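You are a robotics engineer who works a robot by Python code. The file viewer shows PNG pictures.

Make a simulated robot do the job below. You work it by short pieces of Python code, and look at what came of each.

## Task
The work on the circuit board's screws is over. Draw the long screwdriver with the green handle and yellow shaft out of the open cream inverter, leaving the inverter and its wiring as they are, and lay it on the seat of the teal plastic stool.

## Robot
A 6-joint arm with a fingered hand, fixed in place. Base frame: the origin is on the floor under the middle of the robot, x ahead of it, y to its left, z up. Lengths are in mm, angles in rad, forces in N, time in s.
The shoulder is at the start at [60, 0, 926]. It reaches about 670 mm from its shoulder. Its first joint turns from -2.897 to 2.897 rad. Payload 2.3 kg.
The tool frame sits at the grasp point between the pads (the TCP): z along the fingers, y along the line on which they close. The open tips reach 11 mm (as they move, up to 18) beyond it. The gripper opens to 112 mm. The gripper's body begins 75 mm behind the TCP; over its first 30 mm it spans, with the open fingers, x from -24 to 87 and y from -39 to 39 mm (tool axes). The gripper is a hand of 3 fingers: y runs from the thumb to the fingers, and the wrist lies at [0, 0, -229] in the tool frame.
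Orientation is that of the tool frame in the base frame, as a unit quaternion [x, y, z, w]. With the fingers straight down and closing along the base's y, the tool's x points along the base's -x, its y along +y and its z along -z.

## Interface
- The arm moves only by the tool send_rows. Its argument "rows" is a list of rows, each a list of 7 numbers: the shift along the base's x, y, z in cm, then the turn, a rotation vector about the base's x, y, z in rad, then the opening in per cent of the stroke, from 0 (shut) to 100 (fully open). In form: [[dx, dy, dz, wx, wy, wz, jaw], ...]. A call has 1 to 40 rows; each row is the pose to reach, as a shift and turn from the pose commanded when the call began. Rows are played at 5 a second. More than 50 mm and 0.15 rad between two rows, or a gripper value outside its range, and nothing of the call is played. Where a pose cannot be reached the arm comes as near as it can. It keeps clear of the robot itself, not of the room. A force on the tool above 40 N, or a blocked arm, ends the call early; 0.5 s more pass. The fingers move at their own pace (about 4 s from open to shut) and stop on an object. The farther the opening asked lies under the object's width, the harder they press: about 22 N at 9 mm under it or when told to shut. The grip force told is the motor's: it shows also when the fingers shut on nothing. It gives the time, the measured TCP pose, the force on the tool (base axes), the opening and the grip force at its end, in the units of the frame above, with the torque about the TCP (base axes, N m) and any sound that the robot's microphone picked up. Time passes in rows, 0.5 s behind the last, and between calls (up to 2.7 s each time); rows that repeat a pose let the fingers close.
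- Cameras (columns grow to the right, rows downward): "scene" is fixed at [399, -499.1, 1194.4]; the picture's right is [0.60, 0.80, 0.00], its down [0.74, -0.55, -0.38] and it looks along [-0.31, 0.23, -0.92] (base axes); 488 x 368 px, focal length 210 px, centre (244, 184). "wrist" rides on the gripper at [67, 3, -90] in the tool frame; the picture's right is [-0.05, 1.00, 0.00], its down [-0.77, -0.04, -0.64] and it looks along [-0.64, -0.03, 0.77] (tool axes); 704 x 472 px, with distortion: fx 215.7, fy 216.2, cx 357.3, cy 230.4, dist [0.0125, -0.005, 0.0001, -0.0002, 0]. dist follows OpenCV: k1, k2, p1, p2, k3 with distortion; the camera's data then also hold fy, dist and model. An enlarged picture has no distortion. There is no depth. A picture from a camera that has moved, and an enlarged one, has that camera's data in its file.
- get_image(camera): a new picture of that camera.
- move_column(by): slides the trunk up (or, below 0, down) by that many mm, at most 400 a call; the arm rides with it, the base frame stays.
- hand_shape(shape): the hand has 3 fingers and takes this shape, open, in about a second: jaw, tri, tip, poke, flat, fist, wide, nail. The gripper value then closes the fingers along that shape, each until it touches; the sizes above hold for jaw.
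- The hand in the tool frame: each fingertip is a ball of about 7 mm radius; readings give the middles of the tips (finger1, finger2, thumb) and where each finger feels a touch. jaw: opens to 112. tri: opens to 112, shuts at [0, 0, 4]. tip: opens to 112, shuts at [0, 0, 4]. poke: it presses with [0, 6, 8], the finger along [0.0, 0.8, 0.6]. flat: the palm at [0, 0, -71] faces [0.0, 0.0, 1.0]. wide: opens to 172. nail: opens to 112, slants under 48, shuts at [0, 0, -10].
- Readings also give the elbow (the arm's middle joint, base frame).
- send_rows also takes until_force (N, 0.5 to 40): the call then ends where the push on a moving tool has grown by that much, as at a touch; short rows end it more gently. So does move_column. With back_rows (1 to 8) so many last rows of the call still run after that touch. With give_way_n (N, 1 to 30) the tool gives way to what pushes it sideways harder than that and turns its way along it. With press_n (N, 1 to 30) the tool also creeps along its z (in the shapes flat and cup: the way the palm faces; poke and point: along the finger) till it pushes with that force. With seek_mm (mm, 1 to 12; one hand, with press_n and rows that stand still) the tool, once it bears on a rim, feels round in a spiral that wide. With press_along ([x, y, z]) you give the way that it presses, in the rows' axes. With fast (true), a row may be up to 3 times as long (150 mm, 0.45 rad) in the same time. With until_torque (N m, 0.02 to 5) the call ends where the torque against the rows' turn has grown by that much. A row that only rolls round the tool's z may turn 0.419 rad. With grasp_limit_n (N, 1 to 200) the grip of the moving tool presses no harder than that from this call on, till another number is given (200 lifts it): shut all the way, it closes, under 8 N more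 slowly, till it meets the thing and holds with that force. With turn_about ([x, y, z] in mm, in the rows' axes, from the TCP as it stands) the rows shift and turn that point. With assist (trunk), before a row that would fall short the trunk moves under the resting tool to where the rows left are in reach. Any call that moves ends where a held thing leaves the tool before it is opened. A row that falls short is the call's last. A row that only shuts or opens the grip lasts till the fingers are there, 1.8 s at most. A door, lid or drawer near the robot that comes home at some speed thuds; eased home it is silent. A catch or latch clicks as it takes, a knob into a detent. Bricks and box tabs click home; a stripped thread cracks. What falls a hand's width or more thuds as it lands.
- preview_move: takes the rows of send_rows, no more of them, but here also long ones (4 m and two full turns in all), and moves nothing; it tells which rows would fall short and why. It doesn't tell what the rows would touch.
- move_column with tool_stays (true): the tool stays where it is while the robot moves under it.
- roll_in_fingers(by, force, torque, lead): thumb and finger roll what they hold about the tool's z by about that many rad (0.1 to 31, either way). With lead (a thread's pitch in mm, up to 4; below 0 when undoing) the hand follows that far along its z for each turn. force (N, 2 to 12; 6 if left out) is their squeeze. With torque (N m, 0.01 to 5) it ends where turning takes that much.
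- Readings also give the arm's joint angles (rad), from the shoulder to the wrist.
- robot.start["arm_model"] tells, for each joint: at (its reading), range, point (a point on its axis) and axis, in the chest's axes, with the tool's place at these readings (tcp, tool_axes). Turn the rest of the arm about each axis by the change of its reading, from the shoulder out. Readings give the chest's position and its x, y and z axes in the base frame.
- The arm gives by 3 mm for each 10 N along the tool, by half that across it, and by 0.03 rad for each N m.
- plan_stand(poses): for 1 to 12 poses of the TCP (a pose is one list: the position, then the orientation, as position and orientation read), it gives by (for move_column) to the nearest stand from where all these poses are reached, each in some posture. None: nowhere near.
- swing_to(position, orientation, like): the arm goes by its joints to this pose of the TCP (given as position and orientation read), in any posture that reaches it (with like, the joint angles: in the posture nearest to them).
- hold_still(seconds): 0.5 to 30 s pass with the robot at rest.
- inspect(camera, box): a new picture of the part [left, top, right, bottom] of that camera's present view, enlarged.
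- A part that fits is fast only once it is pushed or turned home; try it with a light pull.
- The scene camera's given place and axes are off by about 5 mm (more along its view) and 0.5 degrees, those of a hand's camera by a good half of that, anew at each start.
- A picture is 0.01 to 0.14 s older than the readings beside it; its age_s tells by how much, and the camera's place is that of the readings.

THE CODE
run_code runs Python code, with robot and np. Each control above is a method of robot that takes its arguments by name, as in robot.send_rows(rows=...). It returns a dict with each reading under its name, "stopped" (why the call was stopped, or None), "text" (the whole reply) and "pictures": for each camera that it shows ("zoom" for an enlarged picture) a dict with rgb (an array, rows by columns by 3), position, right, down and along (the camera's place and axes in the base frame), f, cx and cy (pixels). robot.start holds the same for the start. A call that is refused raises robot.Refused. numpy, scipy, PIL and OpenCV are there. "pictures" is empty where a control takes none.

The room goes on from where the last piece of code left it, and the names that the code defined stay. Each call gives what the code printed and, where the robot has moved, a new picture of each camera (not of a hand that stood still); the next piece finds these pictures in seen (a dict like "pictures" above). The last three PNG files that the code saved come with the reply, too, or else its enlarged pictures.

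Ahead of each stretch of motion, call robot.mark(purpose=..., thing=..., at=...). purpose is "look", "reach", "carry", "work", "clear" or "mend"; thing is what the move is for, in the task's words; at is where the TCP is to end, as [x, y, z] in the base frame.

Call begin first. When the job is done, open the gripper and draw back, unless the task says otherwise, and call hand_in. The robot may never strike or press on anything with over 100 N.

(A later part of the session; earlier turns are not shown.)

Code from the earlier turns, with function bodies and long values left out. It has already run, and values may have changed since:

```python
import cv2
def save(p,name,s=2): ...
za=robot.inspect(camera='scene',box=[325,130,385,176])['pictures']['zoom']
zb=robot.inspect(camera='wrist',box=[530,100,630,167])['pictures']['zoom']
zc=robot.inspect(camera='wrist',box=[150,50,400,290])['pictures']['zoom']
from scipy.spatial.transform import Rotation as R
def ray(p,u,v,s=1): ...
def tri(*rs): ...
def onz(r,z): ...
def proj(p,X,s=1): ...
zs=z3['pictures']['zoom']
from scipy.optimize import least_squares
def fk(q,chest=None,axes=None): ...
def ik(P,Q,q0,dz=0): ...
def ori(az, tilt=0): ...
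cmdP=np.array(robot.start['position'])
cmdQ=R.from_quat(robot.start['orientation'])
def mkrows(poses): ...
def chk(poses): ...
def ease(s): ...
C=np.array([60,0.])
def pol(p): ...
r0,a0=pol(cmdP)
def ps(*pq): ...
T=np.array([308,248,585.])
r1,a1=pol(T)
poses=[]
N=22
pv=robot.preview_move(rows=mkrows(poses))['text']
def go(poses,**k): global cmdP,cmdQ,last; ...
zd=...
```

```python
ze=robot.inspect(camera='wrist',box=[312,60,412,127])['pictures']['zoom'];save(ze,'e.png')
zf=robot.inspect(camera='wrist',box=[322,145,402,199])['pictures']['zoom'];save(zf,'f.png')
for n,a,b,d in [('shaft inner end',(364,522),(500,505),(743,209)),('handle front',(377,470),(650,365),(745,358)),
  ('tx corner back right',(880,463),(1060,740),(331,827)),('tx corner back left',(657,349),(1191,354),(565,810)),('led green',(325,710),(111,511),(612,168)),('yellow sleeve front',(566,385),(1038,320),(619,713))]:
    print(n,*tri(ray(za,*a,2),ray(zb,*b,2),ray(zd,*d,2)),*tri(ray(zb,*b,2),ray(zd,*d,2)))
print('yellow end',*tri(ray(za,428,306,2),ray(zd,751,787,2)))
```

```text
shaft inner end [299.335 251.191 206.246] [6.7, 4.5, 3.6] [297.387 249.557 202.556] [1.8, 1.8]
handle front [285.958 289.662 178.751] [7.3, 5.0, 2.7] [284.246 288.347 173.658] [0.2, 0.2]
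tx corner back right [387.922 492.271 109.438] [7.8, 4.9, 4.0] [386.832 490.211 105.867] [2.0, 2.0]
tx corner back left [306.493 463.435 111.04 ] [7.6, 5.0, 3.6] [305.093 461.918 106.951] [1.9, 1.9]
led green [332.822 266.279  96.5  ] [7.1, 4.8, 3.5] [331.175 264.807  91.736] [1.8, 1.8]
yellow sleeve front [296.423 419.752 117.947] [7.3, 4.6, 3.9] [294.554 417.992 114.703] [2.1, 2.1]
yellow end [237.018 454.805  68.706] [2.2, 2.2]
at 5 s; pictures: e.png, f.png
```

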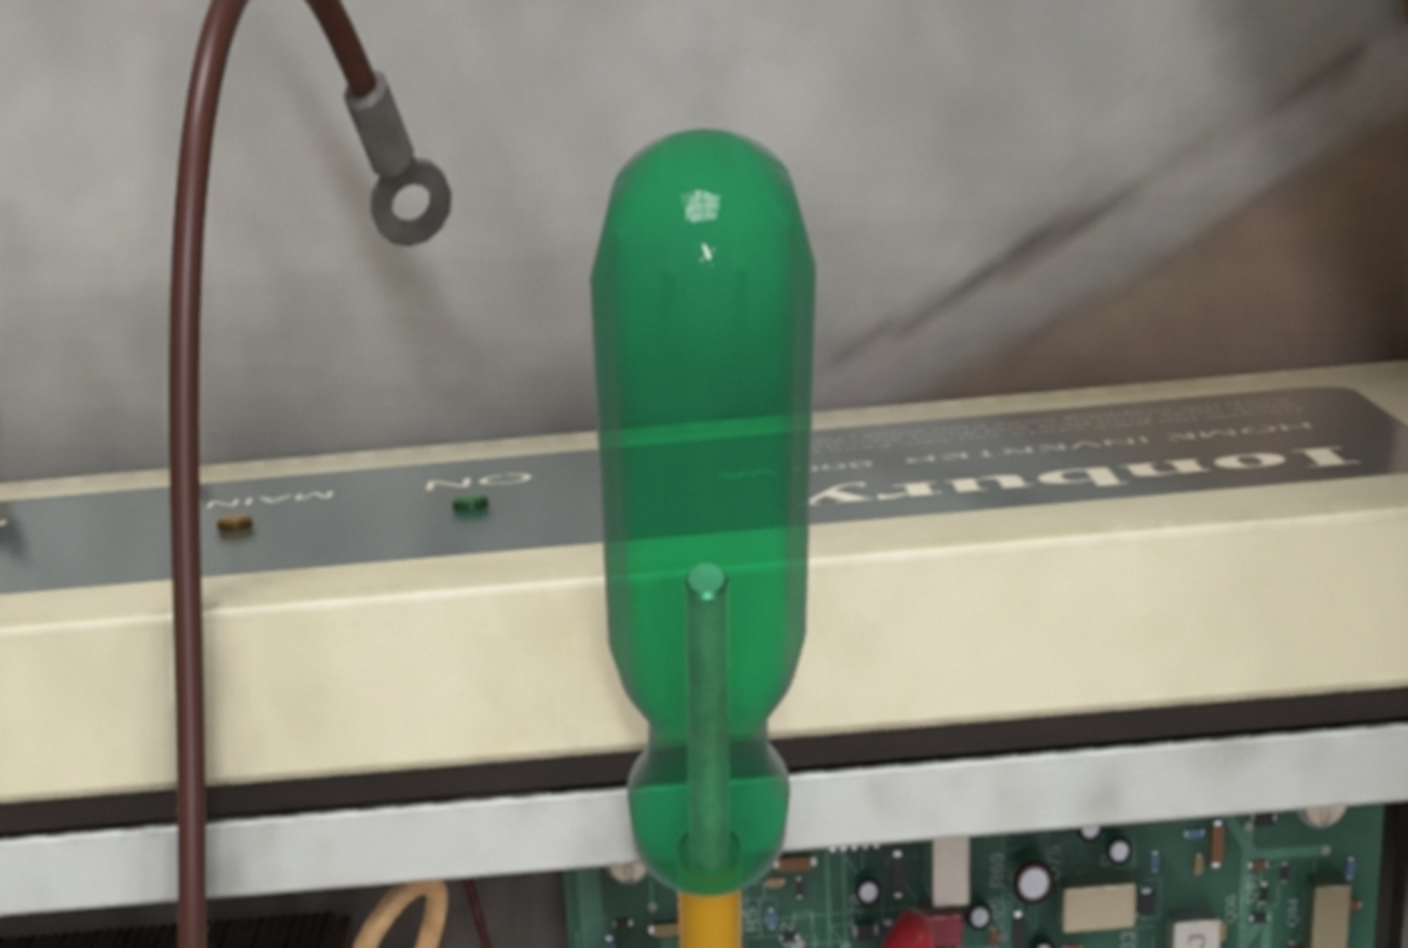

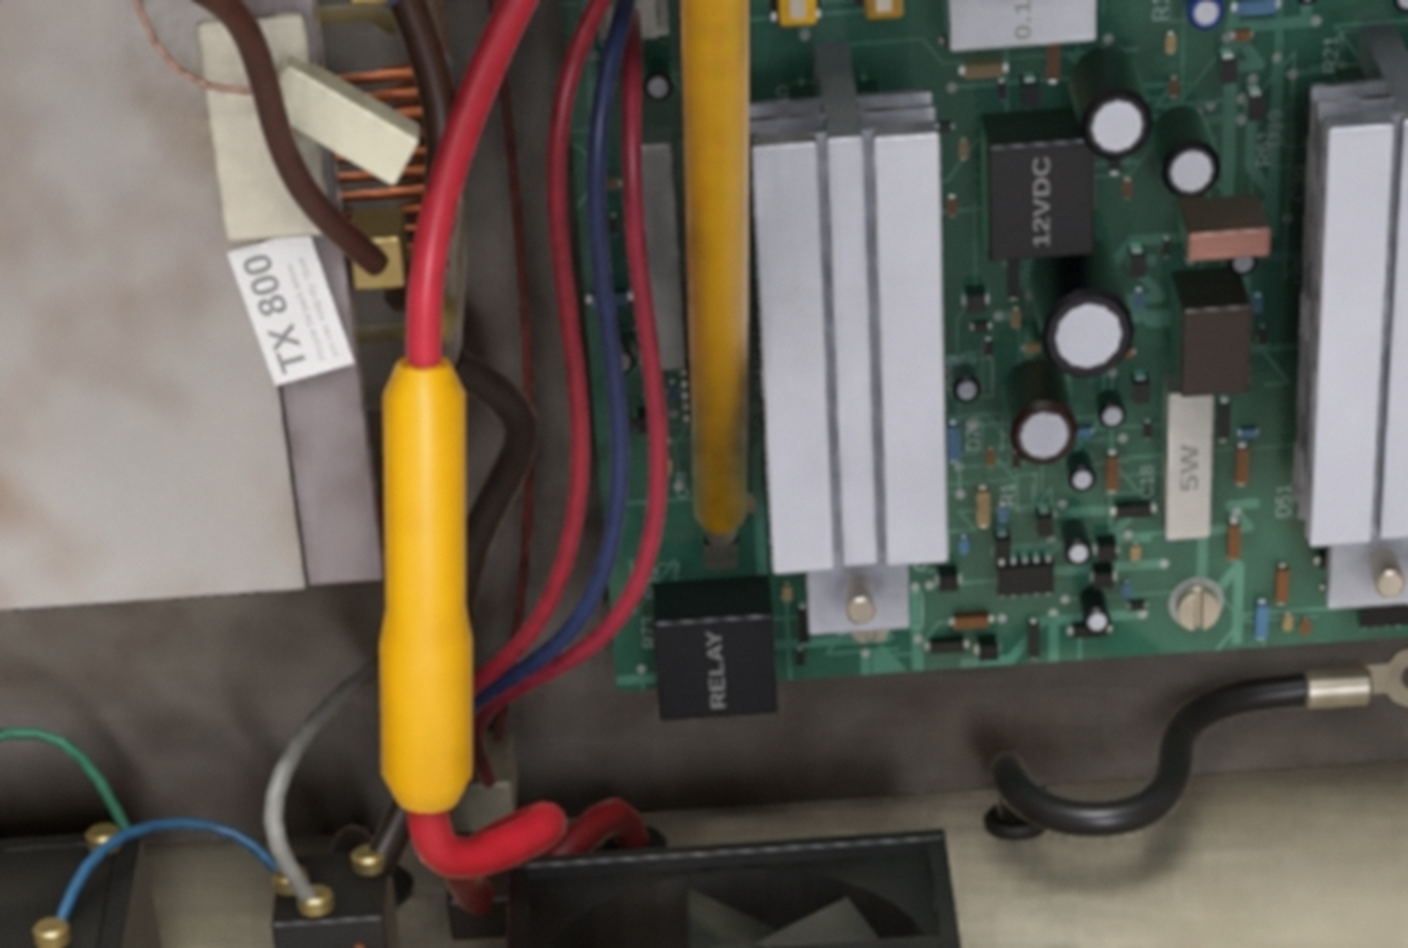

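```python
robot.mark(purpose='reach',thing='long screwdriver with the green handle',at=[299,246,200])
last=robot.move_column(by=-275);print(last['text'])
W2=robot.get_image(camera='wrist')['pictures']['wrist']
u,v=proj(W2,[297,250,203]);print(u,v,proj(W2,[235,470,40]))
zg=robot.inspect(camera='wrist',box=[int(u-100),int(v-75),int(u+100),int(v+60)])['pictures']['zoom'];save(zg,'g.png')
zh=robot.inspect(camera='wrist',box=[int(u-80),int(v+10),int(u+80),int(v+118)])['pictures']['zoom'];save(zh,'h.png')
zi=robot.inspect(camera='scene',box=[310,115,410,190])['pictures']['zoom'];save(zi,'i.png')
```

```text
t: 8.7
position: [308.3, 249.9, 307.8]
orientation: [0.803, -0.596, 0.0, 0.001]
ft_force: [0.2, 0.4, -0.4]
wrist_torque: [0.03, -0.01, 0.02]
grip_width: 63.2
grasp_force: 0.1
shape: jaw
fingertips: [[10.3, 37.9, 3.8], [-10.0, 37.4, 4.5], [0.1, -38.4, 3.4]]
joint angles: [-0.782, 1.194, 0.0, 1.454, -0.136, 0.574, -2.812]
elbow: [218.7, 157.5, 711.2]
trunk travel left (down, up): [-6.0, 584.0]
chest position: [-1.7, 3.7, 652.6]
chest axes: [[1.0, 0.0001, 0.0025], [-0.0001, 1.0, -0.0048], [-0.0025, 0.0048, 1.0]]
367.9950668752924 152.5310173477034 [364.393 231.162]
at 9 s; pictures: scene, wrist, g.png, h.png, i.png
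```

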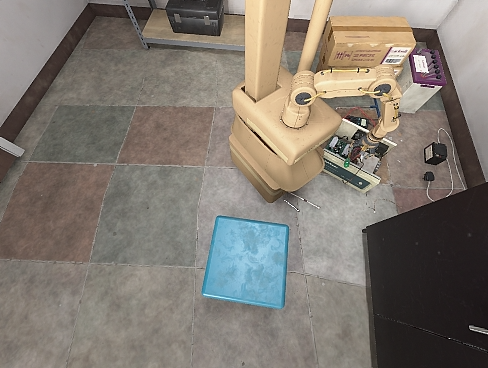

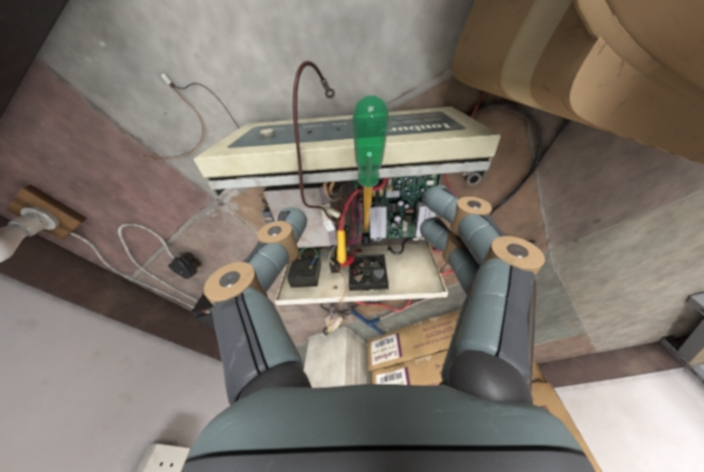

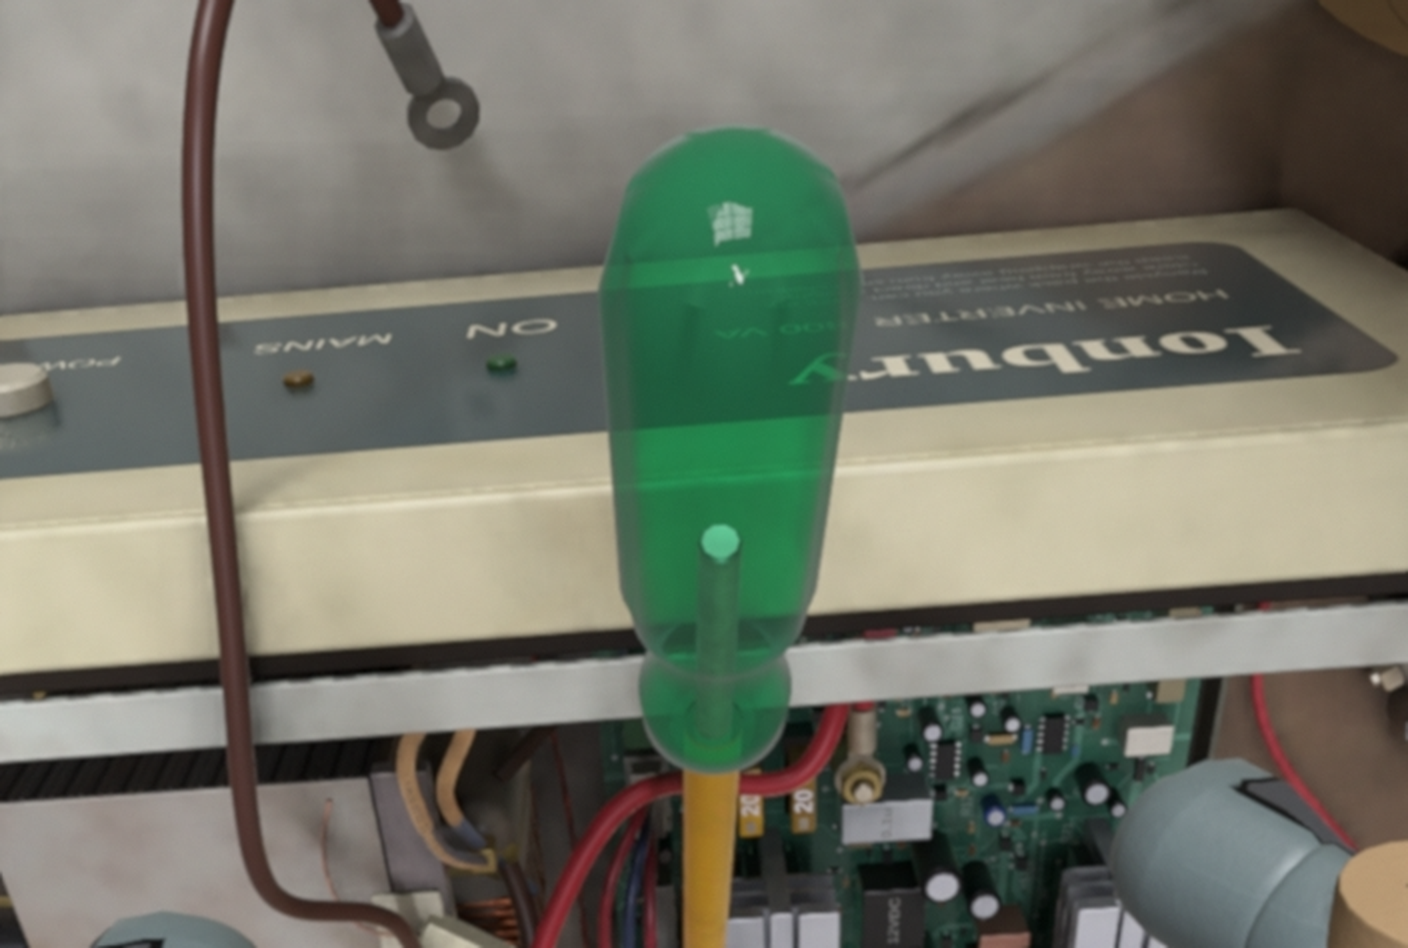

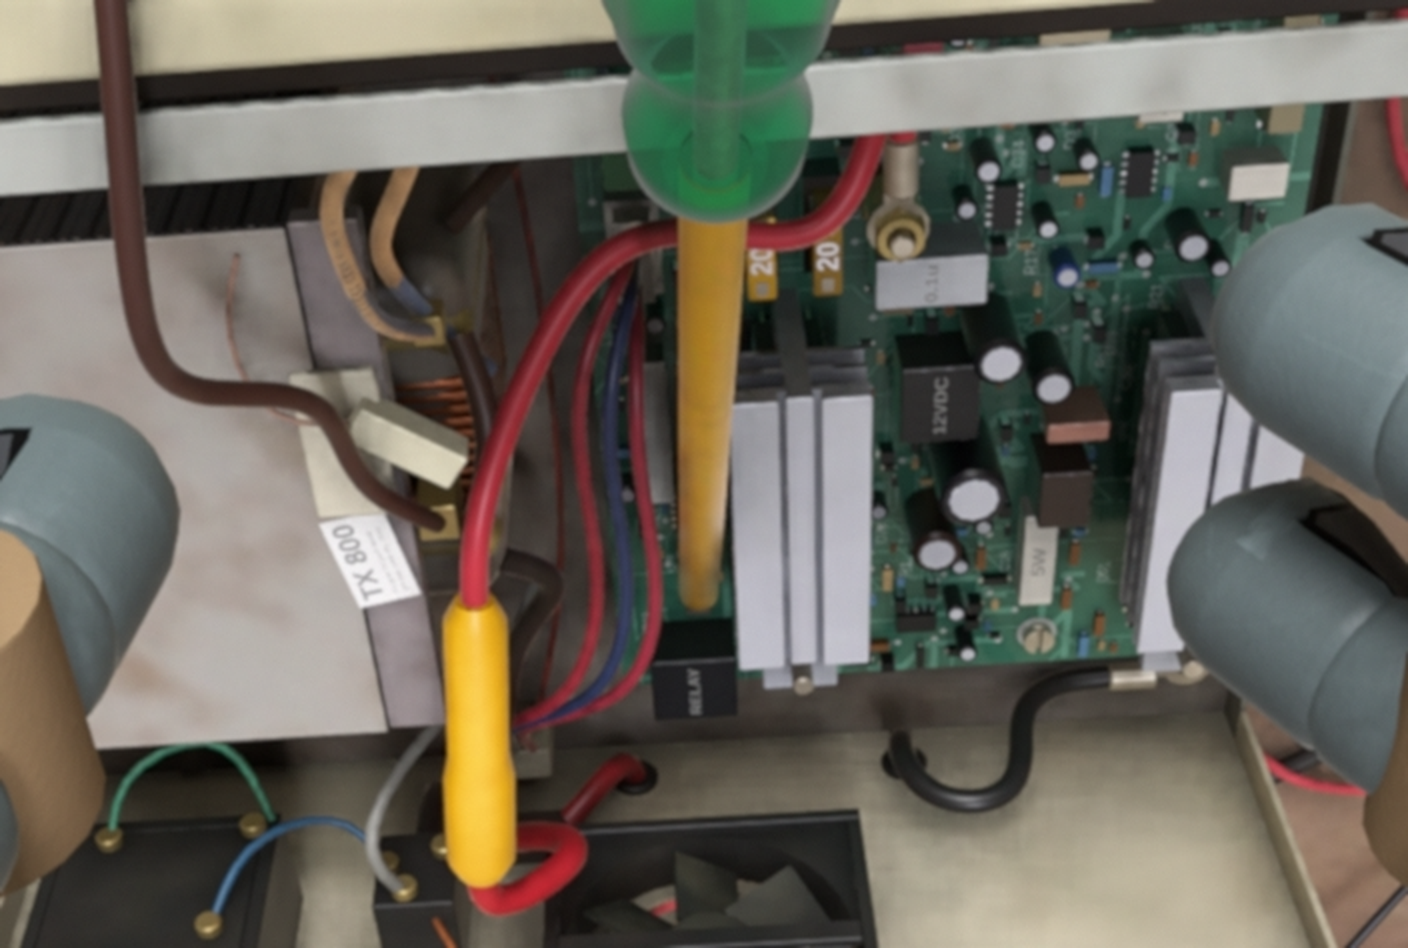

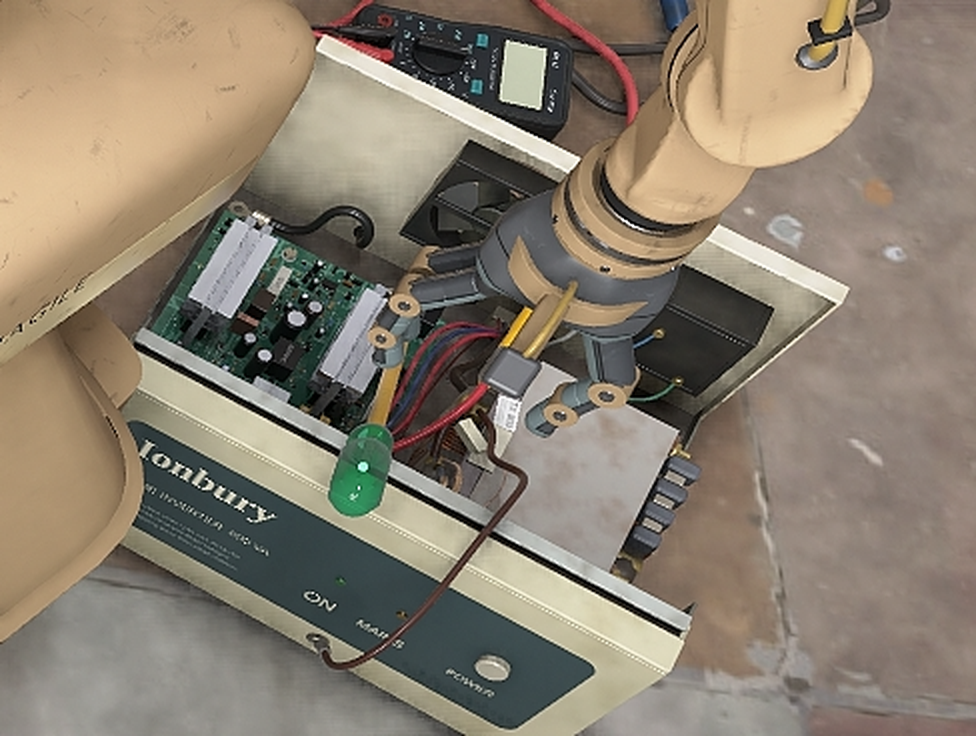

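```python
obs={
'inner':[(za,364,522),(zb,500,505),(zd,743,209),(ze,706,580),(zg,720,541)],
'txbr':[(za,880,463),(zb,1060,740),(zd,331,827)],
'txbl':[(za,657,349),(zb,1191,354),(zd,565,810),(zf,304,587),(zh,385,730)],
'led':[(za,325,710),(zb,111,511),(ze,470,504),(zg,501,365)],
'led2':[(zb,88,679),(ze,235,524),(zg,298,380),(zi,401,614)],
'term':[(za,879,382),(zb,1262,571),(zh,108,838)],
'term2':[(za,785,341),(zb,1306,411),(zh,253,824)],
'screw':[(za,242,173),(zf,1197,607),(zh,1038,636)],
'cap1':[(za,254,279),(zf,1087,335),(zh,972,496)],
'nut':[(zd,864,520),(zh,902,244),(zg,863,791)],
'ring':[(ze,411,202),(zg,443,113),(zi,318,641)],
'yend':[(za,428,310),(zf,721,520),(zh,701,598)],
'A':[(zs,141*2,62*2),(zc,562,275)],'B':[(zs,336*2,88*2),(zc,1035,635)],'C':[(zs,323*2,316*2),(zc,773,872)],'D':[(zs,98*2,283*2),(zc,355,662)]}
def adj(p,x):
    sc=abs(p['position'][2]-1194.4)<1
    e=x[:6] if sc else x[6:12]
    M=np.c_[p['right'],p['down'],p['along']];M2=M@R.from_rotvec(e[3:]).as_matrix()
    q=dict(p);q['position']=p['position']+M@e[:3];q['right'],q['down'],q['along']=M2.T
    return q
names=list(obs);X0=[tri(*[ray(p,u,v,2) for p,u,v in obs[n]])[0] for n in names]
def res(x):
    r=list(x[:12]/np.array([4,4,8,.007,.007,.007,2.5,2.5,4,.004,.004,.004]))
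    for i,n in enumerate(names):
        X=x[12+3*i:15+3*i]
        for p,u,v in obs[n]:
            o,d=ray(adj(p,x),u,v,2);L=np.linalg.norm(X-o)
            sig=(0.5+0.0015*L)*(3 if n in 'ABCD' else 1)
            r+=list(np.cross(X-o,d)/sig)
    return np.array(r)
sol=least_squares(res,np.r_[np.zeros(12),np.ravel(X0)],x_scale='jac');xa=sol.x
print(xa[:6],xa[6:12],sol.cost)
PT={n:xa[12+3*i:15+3*i] for i,n in enumerate(names)}
for n,x0 in zip(names,X0): print(n,PT[n],x0)
print('wrist only inner',tri(*[ray(p,u,v,2) for p,u,v in obs['inner'][1:]]))
ax=PT['inner']-PT['yend'];print(np.linalg.norm(ax));ax/=np.linalg.norm(ax);print(ax,np.degrees(np.arcsin(ax[2])),np.degrees(np.arctan2(ax[1],ax[0])))
def ar(p,u,v): return ray(adj(p,xa),u,v,2)
def onaxis(r):
    o,d=r;A=np.c_[ax,-d];s=np.linalg.lstsq(A,o-PT['inner'],rcond=None)[0]
    return round(s[0],1),round(np.linalg.norm(PT['inner']+ax*s[0]-o-d*s[1]),1)
for n,p,u,v in [('wideL',ze,591,275),('wideR',ze,816,270),('frontL',ze,609,640),('frontR',ze,806,635),('neckL',ze,649,722),('neckR',ze,767,722),('colL',ze,628,800),('colR',ze,790,797),('end',ze,704,128),('front',ze,709,860),('tip',zf,721,568),
  ('wideL',zg,600,290),('wideR',zg,862,285),('frontL',zg,620,585),('frontR',zg,818,585),('hf',zb,650,365),('shaft',zb,845,175),('hend',zb,345,640)]:
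    print(n,onaxis(ar(p,u,v)))
print('panel corners',tri(ar(zd,19,266),ray(adj(W2,xa),194,159)),tri(ar(zd,1279,158),ray(adj(W2,xa),500,136)))
print('panel corner',tri(ar(zd,19,266),ar(zi,668,672)))
for u,v in [(198,150),(205,350),(222,550),(238,750)]:
    best=min((tri(ar(zg,u,v),ar(zb,uu,np.interp(uu,[0,100,300,500,620],[835,832,797,768,745]))) for uu in range(0,620,5)),key=lambda t:t[1][0]);print('brown',best)
```

```text
[-2.994 -1.14   1.774  0.002 -0.007  0.004] [ 1.033 -1.151 -2.398 -0.001  0.003 -0.002] 3.138970018022588
inner [294.889 247.99  206.779] [297.953 249.903 208.177]
txbr [382.619 487.121 111.818] [387.922 492.271 109.438]
txbl [301.838 459.839 111.532] [305.351 461.511 112.444]
led [328.029 263.443  97.133] [331.697 265.661  97.478]
led2 [364.464 275.493  97.666] [368.115 278.026  97.284]
term [359.433 545.483  77.523] [366.735 567.353  60.281]
term2 [325.534 533.876  75.226] [331.661 552.35   60.533]
screw [137.779 463.872  29.172] [147.267 457.059  46.246]
cap1 [180.005 411.004  52.131] [189.022 404.028  71.736]
nut [219.543 351.013  57.803] [221.367 352.688  58.064]
ring [345.753 227.103  92.587] [349.173 228.039 104.517]
yend [229.527 462.964  42.586] [236.82  454.761  61.682]
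A [ 180.898 -469.206  408.218] [ 185.231 -466.655  408.478]
B [ 365.081 -284.145  409.371] [ 370.58  -281.776  406.678]
C [ 552.62  -469.814  409.392] [ 558.409 -468.519  407.087]
D [ 368.236 -659.029  407.857] [ 372.495 -657.212  406.262]
wrist only inner (array([296.461, 250.044, 203.318]), [3.0, 0.7, 1.0, 1.4])
278.2899921916973
[ 0.235 -0.772  0.59 ] 36.157489140356496 -73.08826883466985
wideL (np.float64(45.2), np.float64(13.0))
wideR (np.float64(44.9), np.float64(13.9))
frontL (np.float64(-9.1), np.float64(13.1))
frontR (np.float64(-9.2), np.float64(13.9))
neckL (np.float64(-24.0), np.float64(8.0))
neckR (np.float64(-24.7), np.float64(8.7))
colL (np.float64(-38.3), np.float64(11.5))
colR (np.float64(-38.6), np.float64(12.1))
end (np.float64(62.4), np.float64(0.7))
front (np.float64(-51.2), np.float64(0.2))
tip (np.float64(-295.9), np.float64(0.2))
wideL (np.float64(44.9), np.float64(13.1))
wideR (np.float64(46.0), np.float64(13.2))
frontL (np.float64(-8.1), np.float64(13.4))
frontR (np.float64(-7.2), np.float64(13.2))
hf (np.float64(-58.0), np.float64(0.3))
shaft (np.float64(-140.2), np.float64(0.7))
hend (np.float64(53.1), np.float64(1.0))
panel corners (array([475.703, 315.167, 165.867]), [0.4, 0.4]) (array([161.315, 209.212, 164.784]), [1.0, 1.0])
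panel corner (array([476.091, 314.842, 166.221]), [0.2, 0.2])
brown (array([371.634, 228.922, 165.246]), [0.0, 0.0])
brown (array([368.313, 253.258, 167.749]), [0.1, 0.1])
brown (array([363.419, 281.177, 169.287]), [0.0, 0.0])
brown (array([357.662, 312.876, 172.616]), [0.1, 0.1])
at 9 s; pictures: none, as the robot has not moved
```

```python
cmdP=np.array(last['position']);cmdQ=ori(-73)
inner=np.array([295.3,248.6,205.7])
QG=ori(-73,-12);zt=QG.as_matrix()[:,2]
G=inner+5*ax-3.2*zt;print(G,ik(G,QG,last['joint angles'],-274))
P0=cmdP.copy();Pm=G-50*zt
poses=[];N=11
for i in range(1,N+1):
    s=ease(i/N)
    poses.append(((1-s)**2*P0+2*s*(1-s)*Pm+s*s*G,ori(-73,-12*min(1,s*1.25)),55-13*s))
pv=robot.preview_move(rows=mkrows(poses))['text'];print(pv,chk(poses))
if pv.startswith('every'):
    robot.mark(purpose='reach',thing='long screwdriver with the green handle',at=[float(v) for v in G])
    go(poses)
    W3=robot.get_image(camera='wrist')['pictures']['wrist']
    zj=robot.inspect(camera='wrist',box=[200,80,520,295])['pictures']['zoom'];save(zj,'j.png')
    zk=robot.inspect(camera='scene',box=[320,135,380,180])['pictures']['zoom'];save(zk,'k.png')
    print(proj(adj(zj,xa),PT['inner'],2),proj(zj,inner,2))
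```

```text
[296.28  245.374 211.78 ] (array([-0.919,  1.696,  0.   ,  0.851, -0.479,  0.854, -2.543]), np.float64(1.6991181003953786e-12))
every row is in reach
fingertips at the last pose, as now bent (base frame): [[262.0, 222.0, 211.0], [256.0, 241.0, 207.0], [332.0, 254.0, 208.0]] (np.float64(13.17385295972833), 0.03560156964060558)
t: 11.3
position: [293.7, 245.1, 212.8]
orientation: [0.799, -0.592, 0.084, 0.065]
ft_force: [0.5, -0.5, -0.8]
wrist_torque: [-0.01, 0.0, -0.03]
grip_width: 46.6
grasp_force: 0.0
shape: jaw
fingertips: [[9.7, 30.1, 5.1], [-10.4, 30.4, 4.8], [-0.3, -30.8, 3.7]]
joint angles: [-0.913, 1.689, 0.0, 0.871, -0.471, 0.841, -2.545]
elbow: [195.6, 176.3, 596.7]
joints allow a turn about the tool's z of: [5.411, -0.349]
trunk travel left (down, up): [-6.0, 584.0]
chest position: [-1.7, 3.7, 652.6]
chest axes: [[1.0, 0.0002, 0.0025], [-0.0001, 1.0, -0.0048], [-0.0025, 0.0048, 1.0]]
[688.278 638.065] [694.653 629.751]
at 11 s; pictures: scene, wrist, j.png, k.png
```

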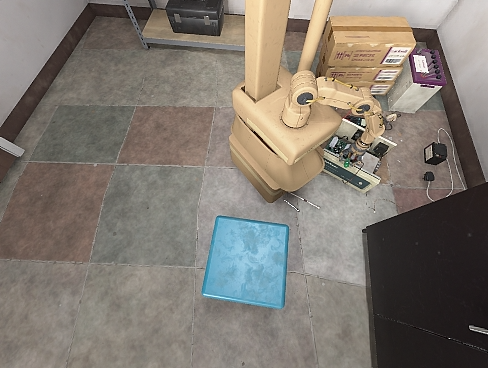

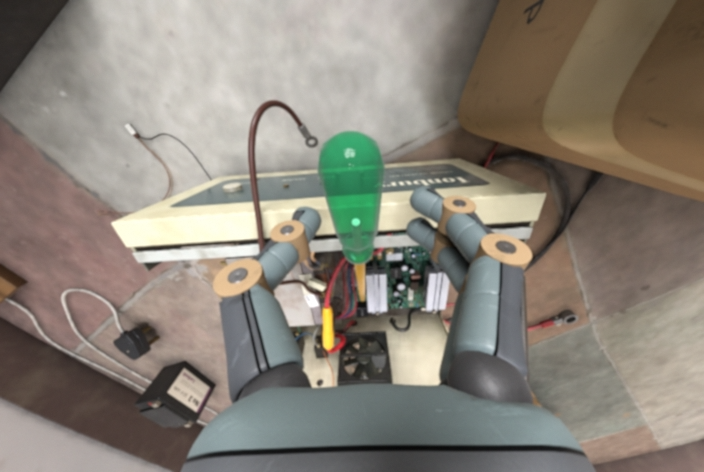

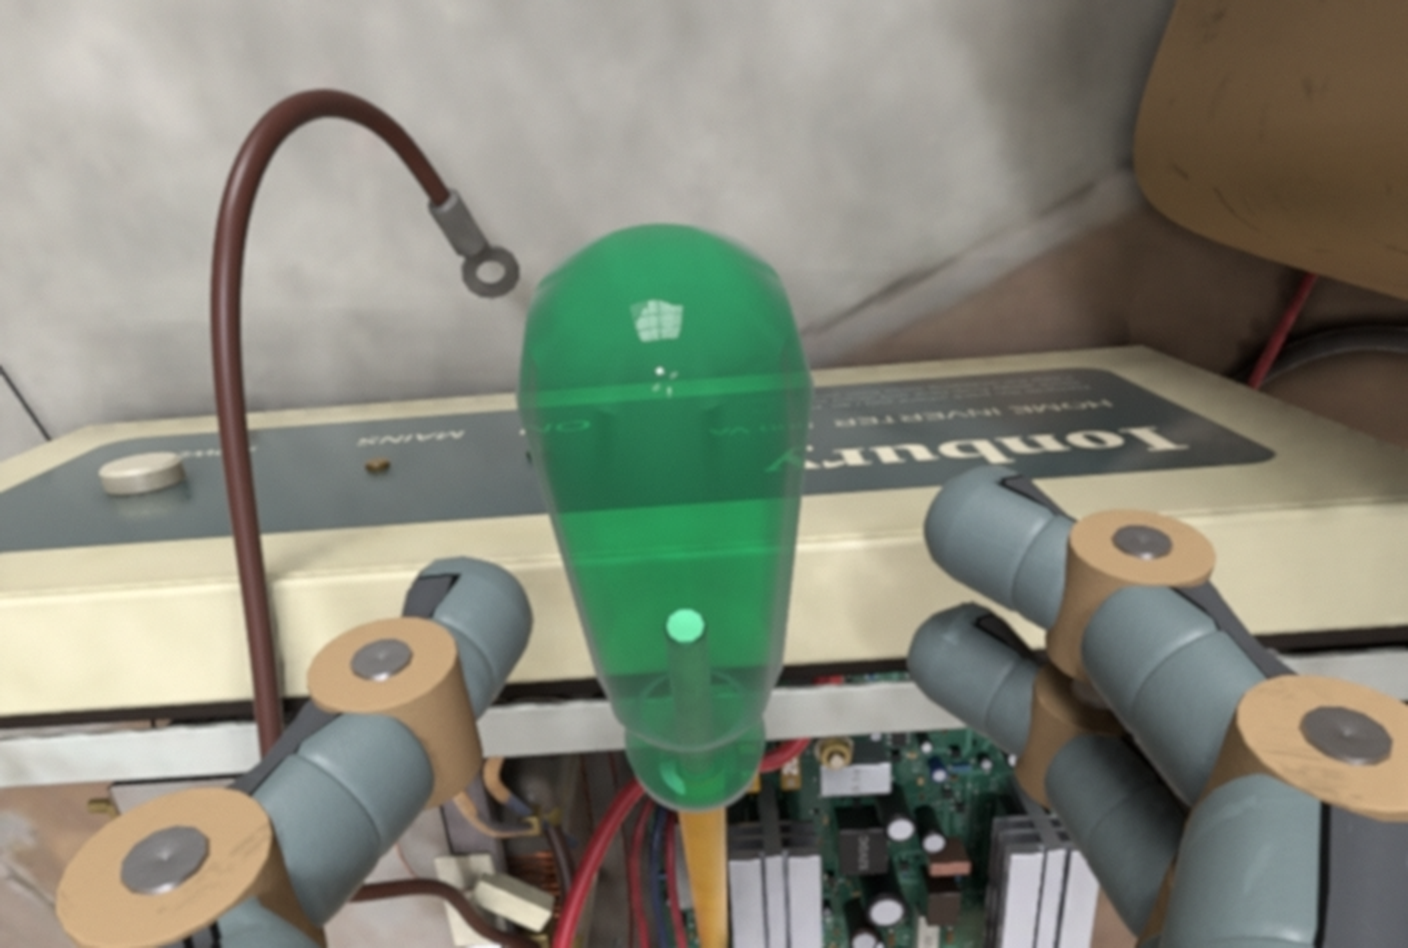

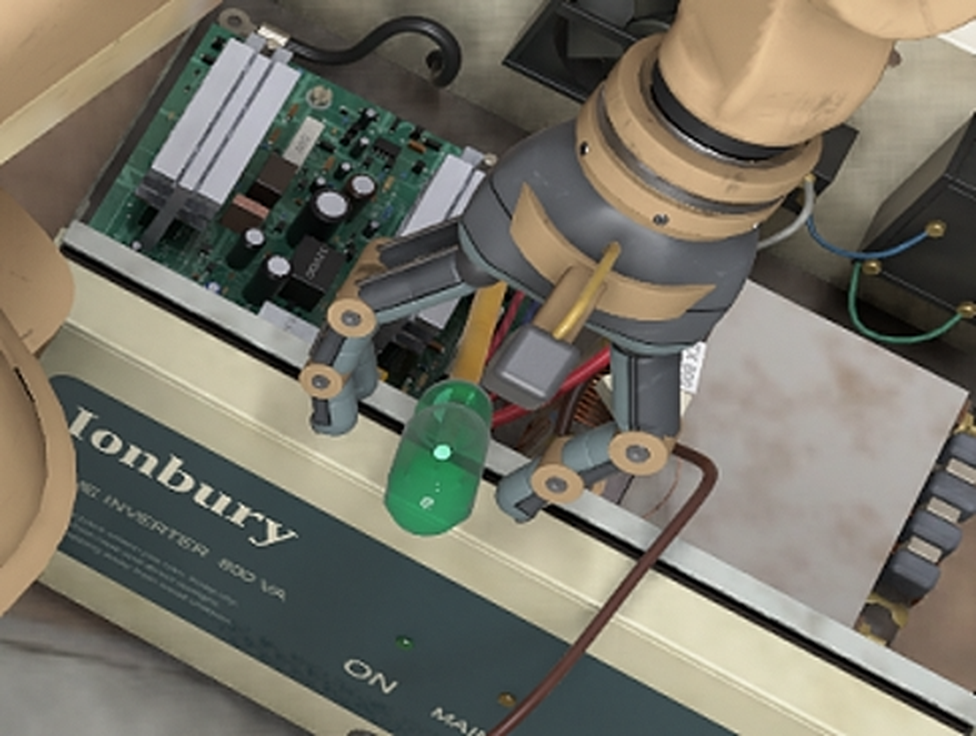

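```python
Pn=np.array(last['position']);Qn=R.from_quat(last['orientation'])
def tl(X): return Qn.inv().apply(np.array(X)-Pn)
for n,a,b in [('inner',(685,625),(442,453)),('thumb',(478,610),(517,497)),('f1',(981,524),(332,412))]:
    X,e=tri(ar(zj,*a),ar(zk,*b));print(n,tl(X),e)
for t in last['fingertips']: print(proj(adj(zj,xa),Pn+Qn.apply(t),2),proj(zj,Pn+Qn.apply(t),2),proj(adj(zk,xa),Pn+Qn.apply(t),2))
print(tl(tri(ar(zj,685,625),ar(zg,720,541),ar(ze,706,580))[0]),tl(tri(ray(zj,685,625,2),ray(zg,720,541,2),ray(ze,706,580,2))[0]),Qn.inv().apply(ax))
# handle width by view as a depth check
for p,l,r_ in [(ze,(591,275),(816,270)),(zg,(600,290),(862,285)),(zj,(518,390),(813,383))]:
    a=np.arccos(ray(p,*l,2)[1]@ray(p,*r_,2)[1]);print(a,np.linalg.norm(PT['inner']+45*ax-adj(p,xa)['position'])*2*np.sin(a/2))
```

```text
inner [-0.591 -2.331  4.215] [0.0, 0.0]
thumb [  5.563 -27.371  -0.083] [0.8, 0.8]
f1 [13.397 32.924  1.1  ] [1.3, 1.3]
[952.329 542.143] [969.343 530.405] [338.361 421.655]
[935.262 672.439] [950.812 664.603] [359.484 384.116]
[459.415 633.334] [465.802 625.446] [523.794 498.656]
[-5.568 -2.046  9.769] [-7.462 -3.6   10.335] [ 0.914  0.002 -0.406]
0.0605686435188926 26.890726853351683
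0.1519949684372555 26.236688538050945
0.2948211339096222 25.29830921376834
at 11 s; pictures: none, as the robot has not moved
```

```python
G2=cmdP+QG.apply([0,-4.5,2.5])
robot.mark(purpose='reach',thing='long screwdriver with the green handle',at=[float(v) for v in Pn+QG.apply([0,-4.5,2.5])])
go([((cmdP+G2)/2,QG,38),(G2,QG,33),(G2,QG,26),(G2,QG,0)])
zl=robot.inspect(camera='wrist',box=[200,110,520,325])['pictures']['zoom'];save(zl,'l.png')
zm=robot.inspect(camera='scene',box=[320,135,380,180])['pictures']['zoom'];save(zm,'m.png')
```

```text
t: 13.3
position: [299.6, 246.1, 211.1]
orientation: [0.799, -0.592, 0.084, 0.064]
ft_force: [0.1, -0.6, 0.2]
mean force: [0.19, 0.22, 0.0]
wrist_torque: [0.01, 0.05, -0.02]
grip_width: 22.0
grasp_force: 21.8
shape: jaw
fingertips: [[9.0, 18.2, 3.5], [-9.9, 16.9, 4.5], [0.1, -16.3, 3.9]]
touch: [[9.0, 14.7, 2.5], [-9.4, 13.2, 5.2], [1.0, -11.8, 3.9]]
joint angles: [-0.906, 1.723, 0.0, 0.799, -0.475, 0.883, -2.576]
elbow: [196.1, 171.3, 589.9]
joints allow a turn about the tool's z of: [5.585, -0.349]
trunk travel left (down, up): [-6.0, 584.0]
chest position: [-1.7, 3.7, 652.6]
chest axes: [[1.0, 0.0001, 0.0024], [-0.0001, 1.0, -0.0048], [-0.0024, 0.0048, 1.0]]
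at 13 s; pictures: scene, wrist, l.png, m.png
```

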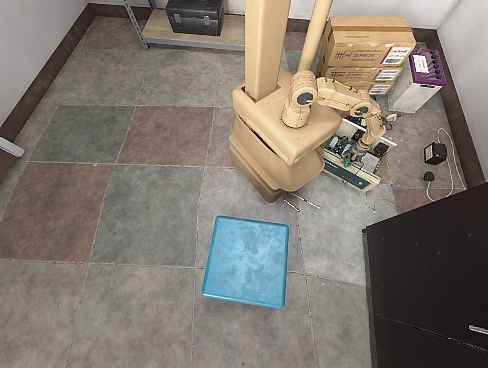

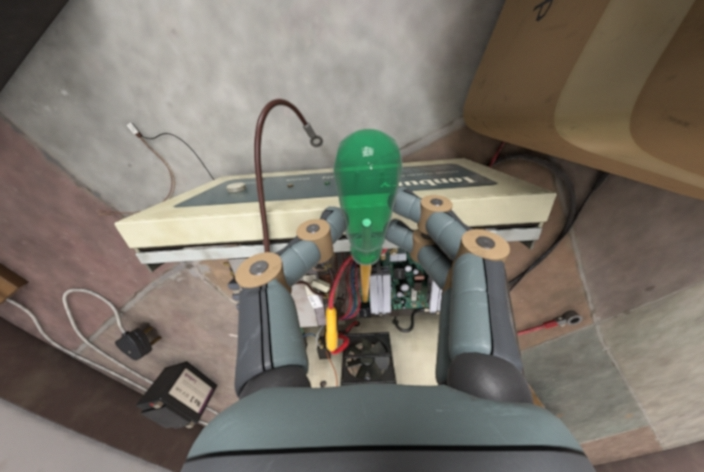

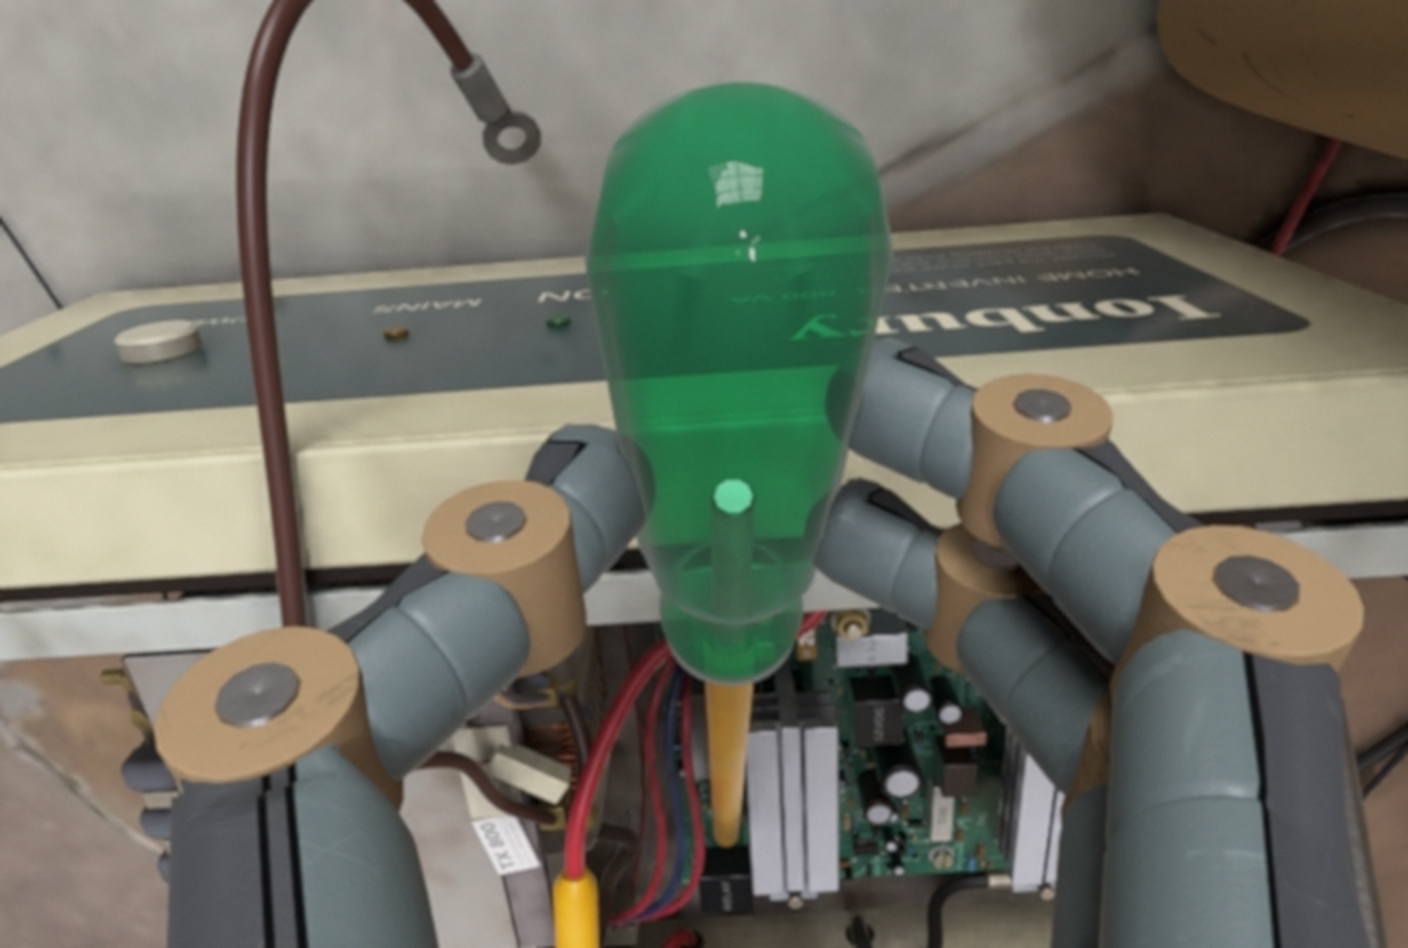

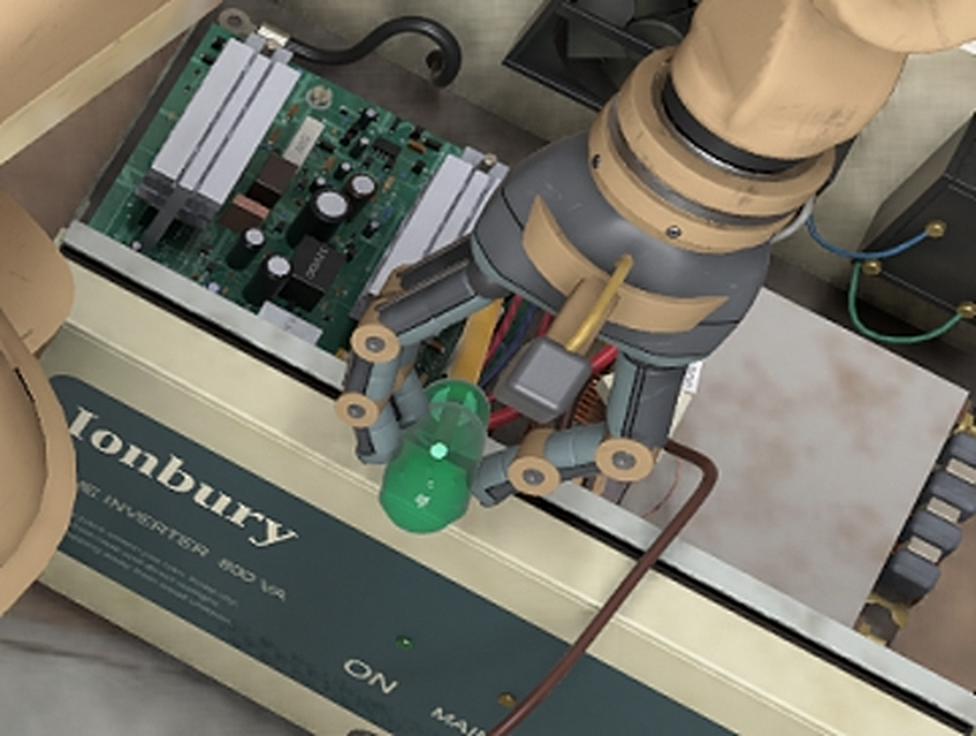

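```python
up=np.array([0,0,1.])-ax[2]*ax;up/=np.linalg.norm(up)
D1=100*ax+28*up;P0=cmdP.copy();N=11
poses=[(P0+D1*ease(i/N),QG,0) for i in range(1,N+1)]
pv=robot.preview_move(rows=mkrows(poses))['text'];print(pv,chk(poses))
if pv.startswith('every'):
    robot.mark(purpose='work',thing='long screwdriver, drawn out of the inverter',at=[float(v) for v in P0+D1])
    go(poses)
    zn=robot.inspect(camera='wrist',box=[200,110,520,325])['pictures']['zoom'];save(zn,'n.png')
    zo=robot.inspect(camera='scene',box=[310,135,390,195])['pictures']['zoom'];save(zo,'o.png')
```

```text
every row is in reach
fingertips at the last pose, as now bent (base frame): [[304.0, 168.0, 290.0], [300.0, 187.0, 286.0], [334.0, 187.0, 289.0]] (np.float64(14.121813087424421), 0.0)
t: 16.0
position: [319.0, 183.2, 291.1]
orientation: [0.799, -0.592, 0.085, 0.065]
ft_force: [0.4, -0.4, -0.7]
wrist_torque: [-0.04, -0.03, -0.03]
grip_width: 22.0
grasp_force: 21.5
shape: jaw
fingertips: [[9.0, 18.2, 3.5], [-9.9, 16.9, 4.5], [0.1, -16.3, 3.9]]
touch: [[8.7, 13.7, 2.7], [-9.3, 11.7, 5.7], [1.1, -11.8, 4.0]]
joint angles: [-0.745, 1.244, 0.0, 1.503, -0.534, 0.606, -2.505]
elbow: [224.7, 158.5, 700.6]
joints allow a turn about the tool's z of: [5.411, -0.524]
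trunk travel left (down, up): [-6.0, 584.0]
chest position: [-1.6, 3.6, 652.6]
chest axes: [[1.0, 0.0001, 0.0023], [-0.0001, 1.0, -0.0047], [-0.0023, 0.0047, 1.0]]
at 16 s; pictures: scene, wrist, n.png, o.png
```

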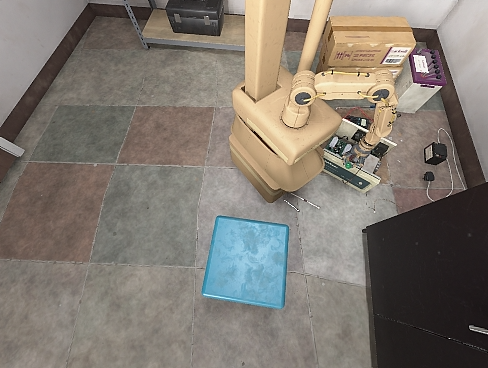

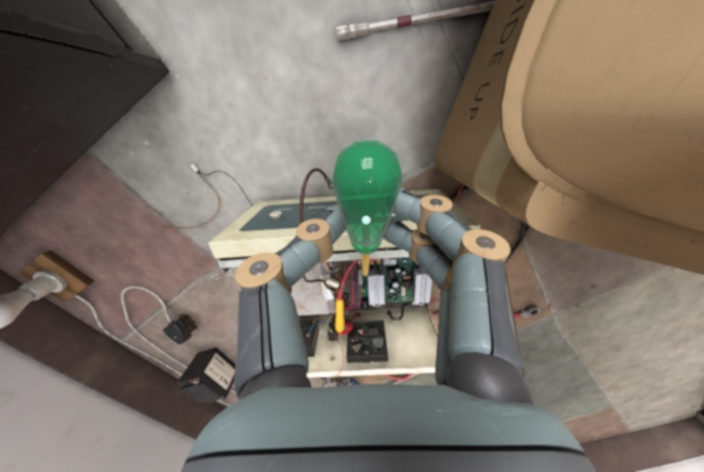

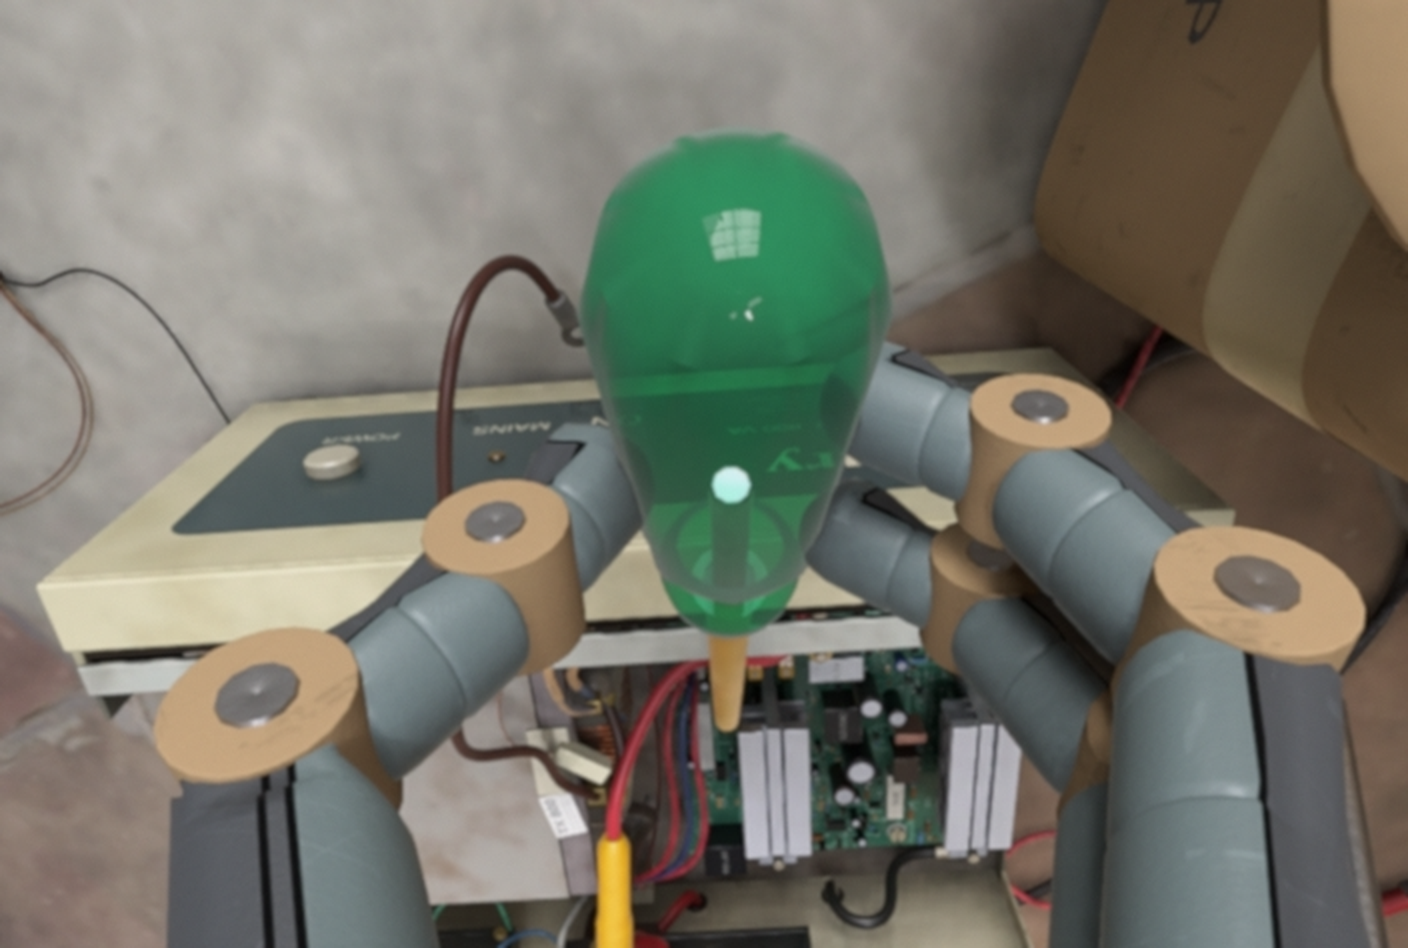

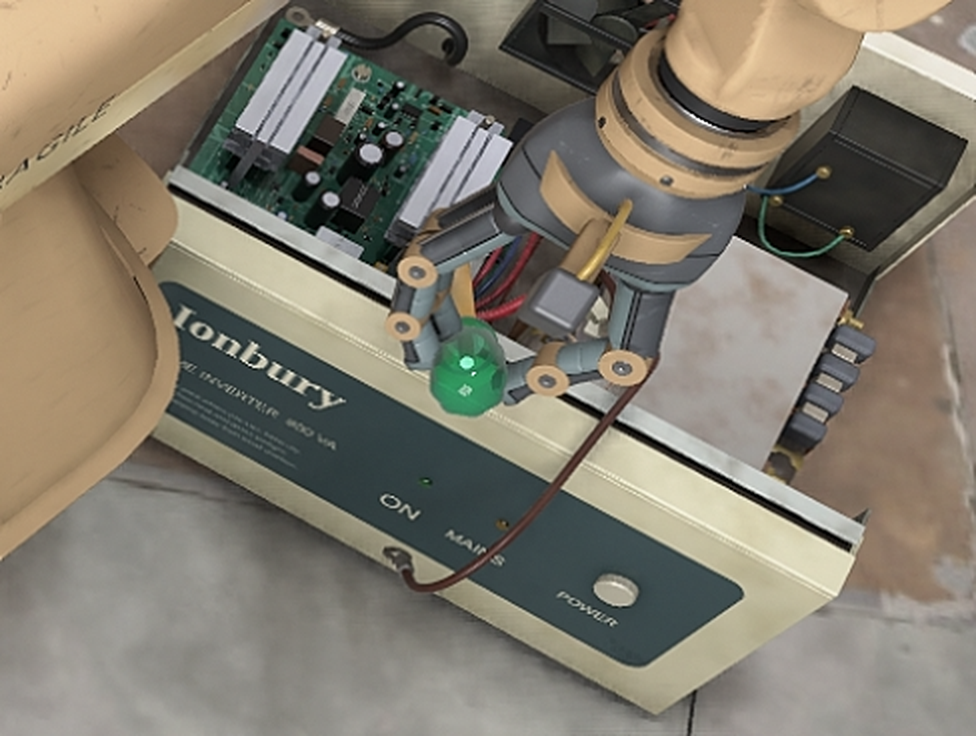

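```python
Pn=np.array(last['position']);Qn=R.from_quat(last['orientation'])
zn2=robot.inspect(camera='wrist',box=[200,110,520,325])['pictures']['zoom']
print('change',np.abs(cv2.GaussianBlur(zn2['rgb'],(5,5),0).astype(int)-cv2.GaussianBlur(zn['rgb'],(5,5),0)).max())
zp=robot.inspect(camera='wrist',box=[310,215,420,289])['pictures']['zoom'];save(zp,'p.png');save(zn2,'n.png')
def axis_from(p,uv_in,uv_y,P,Q,zin=8.):
    o,d=ar(p,*uv_in);ot=Q.inv().apply(o-P);dt=Q.inv().apply(d)
    I=o+d*(zin-ot[2])/dt[2]
    o,d=ar(p,*uv_y);b=d@(o-I);t=-b+np.sqrt(b*b-((o-I)@(o-I)-276**2));Y=o+d*t
    a=(I-Y)/276;return I,Y,a
I,Y,a=axis_from(zn,(731,484),(726,720),Pn,Qn)
print(I,Y,a,np.degrees(np.arcsin(a[2])),np.degrees(np.arctan2(a[1],a[0])))
I0,Y0,a_0=axis_from(zl,(733,496),(725,837),np.array([299.6,246.1,211.1]),Qn);print(I0,Y0,np.degrees(np.arcsin(a_0[2])))
# inner edge of the metal strip: planes through two views
def plane(p,a,b):
    o,d1=ar(p,*a);_,d2=ar(p,*b);n=np.cross(d1,d2);n/=np.linalg.norm(n);return n,n@o
n,c=plane(zd,(70,418),(1250,322))
rim=[]
for p,uv in [(zb,(645,192)),(zb,(480,930)),(zn,(90,694)),(zn,(900,646))]:
    o,d=ar(p,*uv);rim.append(o+d*(c-n@o)/(n@d));print('rim',rim[-1])
e=rim[2]-rim[3];e/=np.linalg.norm(e)
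for II,aa in ((I,a),(I0,a_0)):
    m=np.cross(aa,e);m/=np.linalg.norm(m);m*=np.sign(m[2]);print('axis over rim',m@(II-rim[2]),m@(II-rim[0]),'s',aa@(rim[0]-II))
```

```text
change 10
[311.777 184.242 282.259] [255.458 370.79   86.801] [ 0.204 -0.676  0.708] 45.08730053333233 -73.20085875574837
[293.791 246.911 202.393] [231.516 461.513  40.393] 35.94124297161483
rim [252.375 278.645 168.221]
rim [395.332 326.882 169.242]
rim [461.854 350.332 165.54 ]
rim [231.947 272.652 164.334]
axis over rim 5.624300095245542 3.5652920729535373 s -156.68792899655335
axis over rim 4.642997979871938 2.0884939218392993 s -54.077039715816234
at 16 s; pictures: p.png, n.png
```

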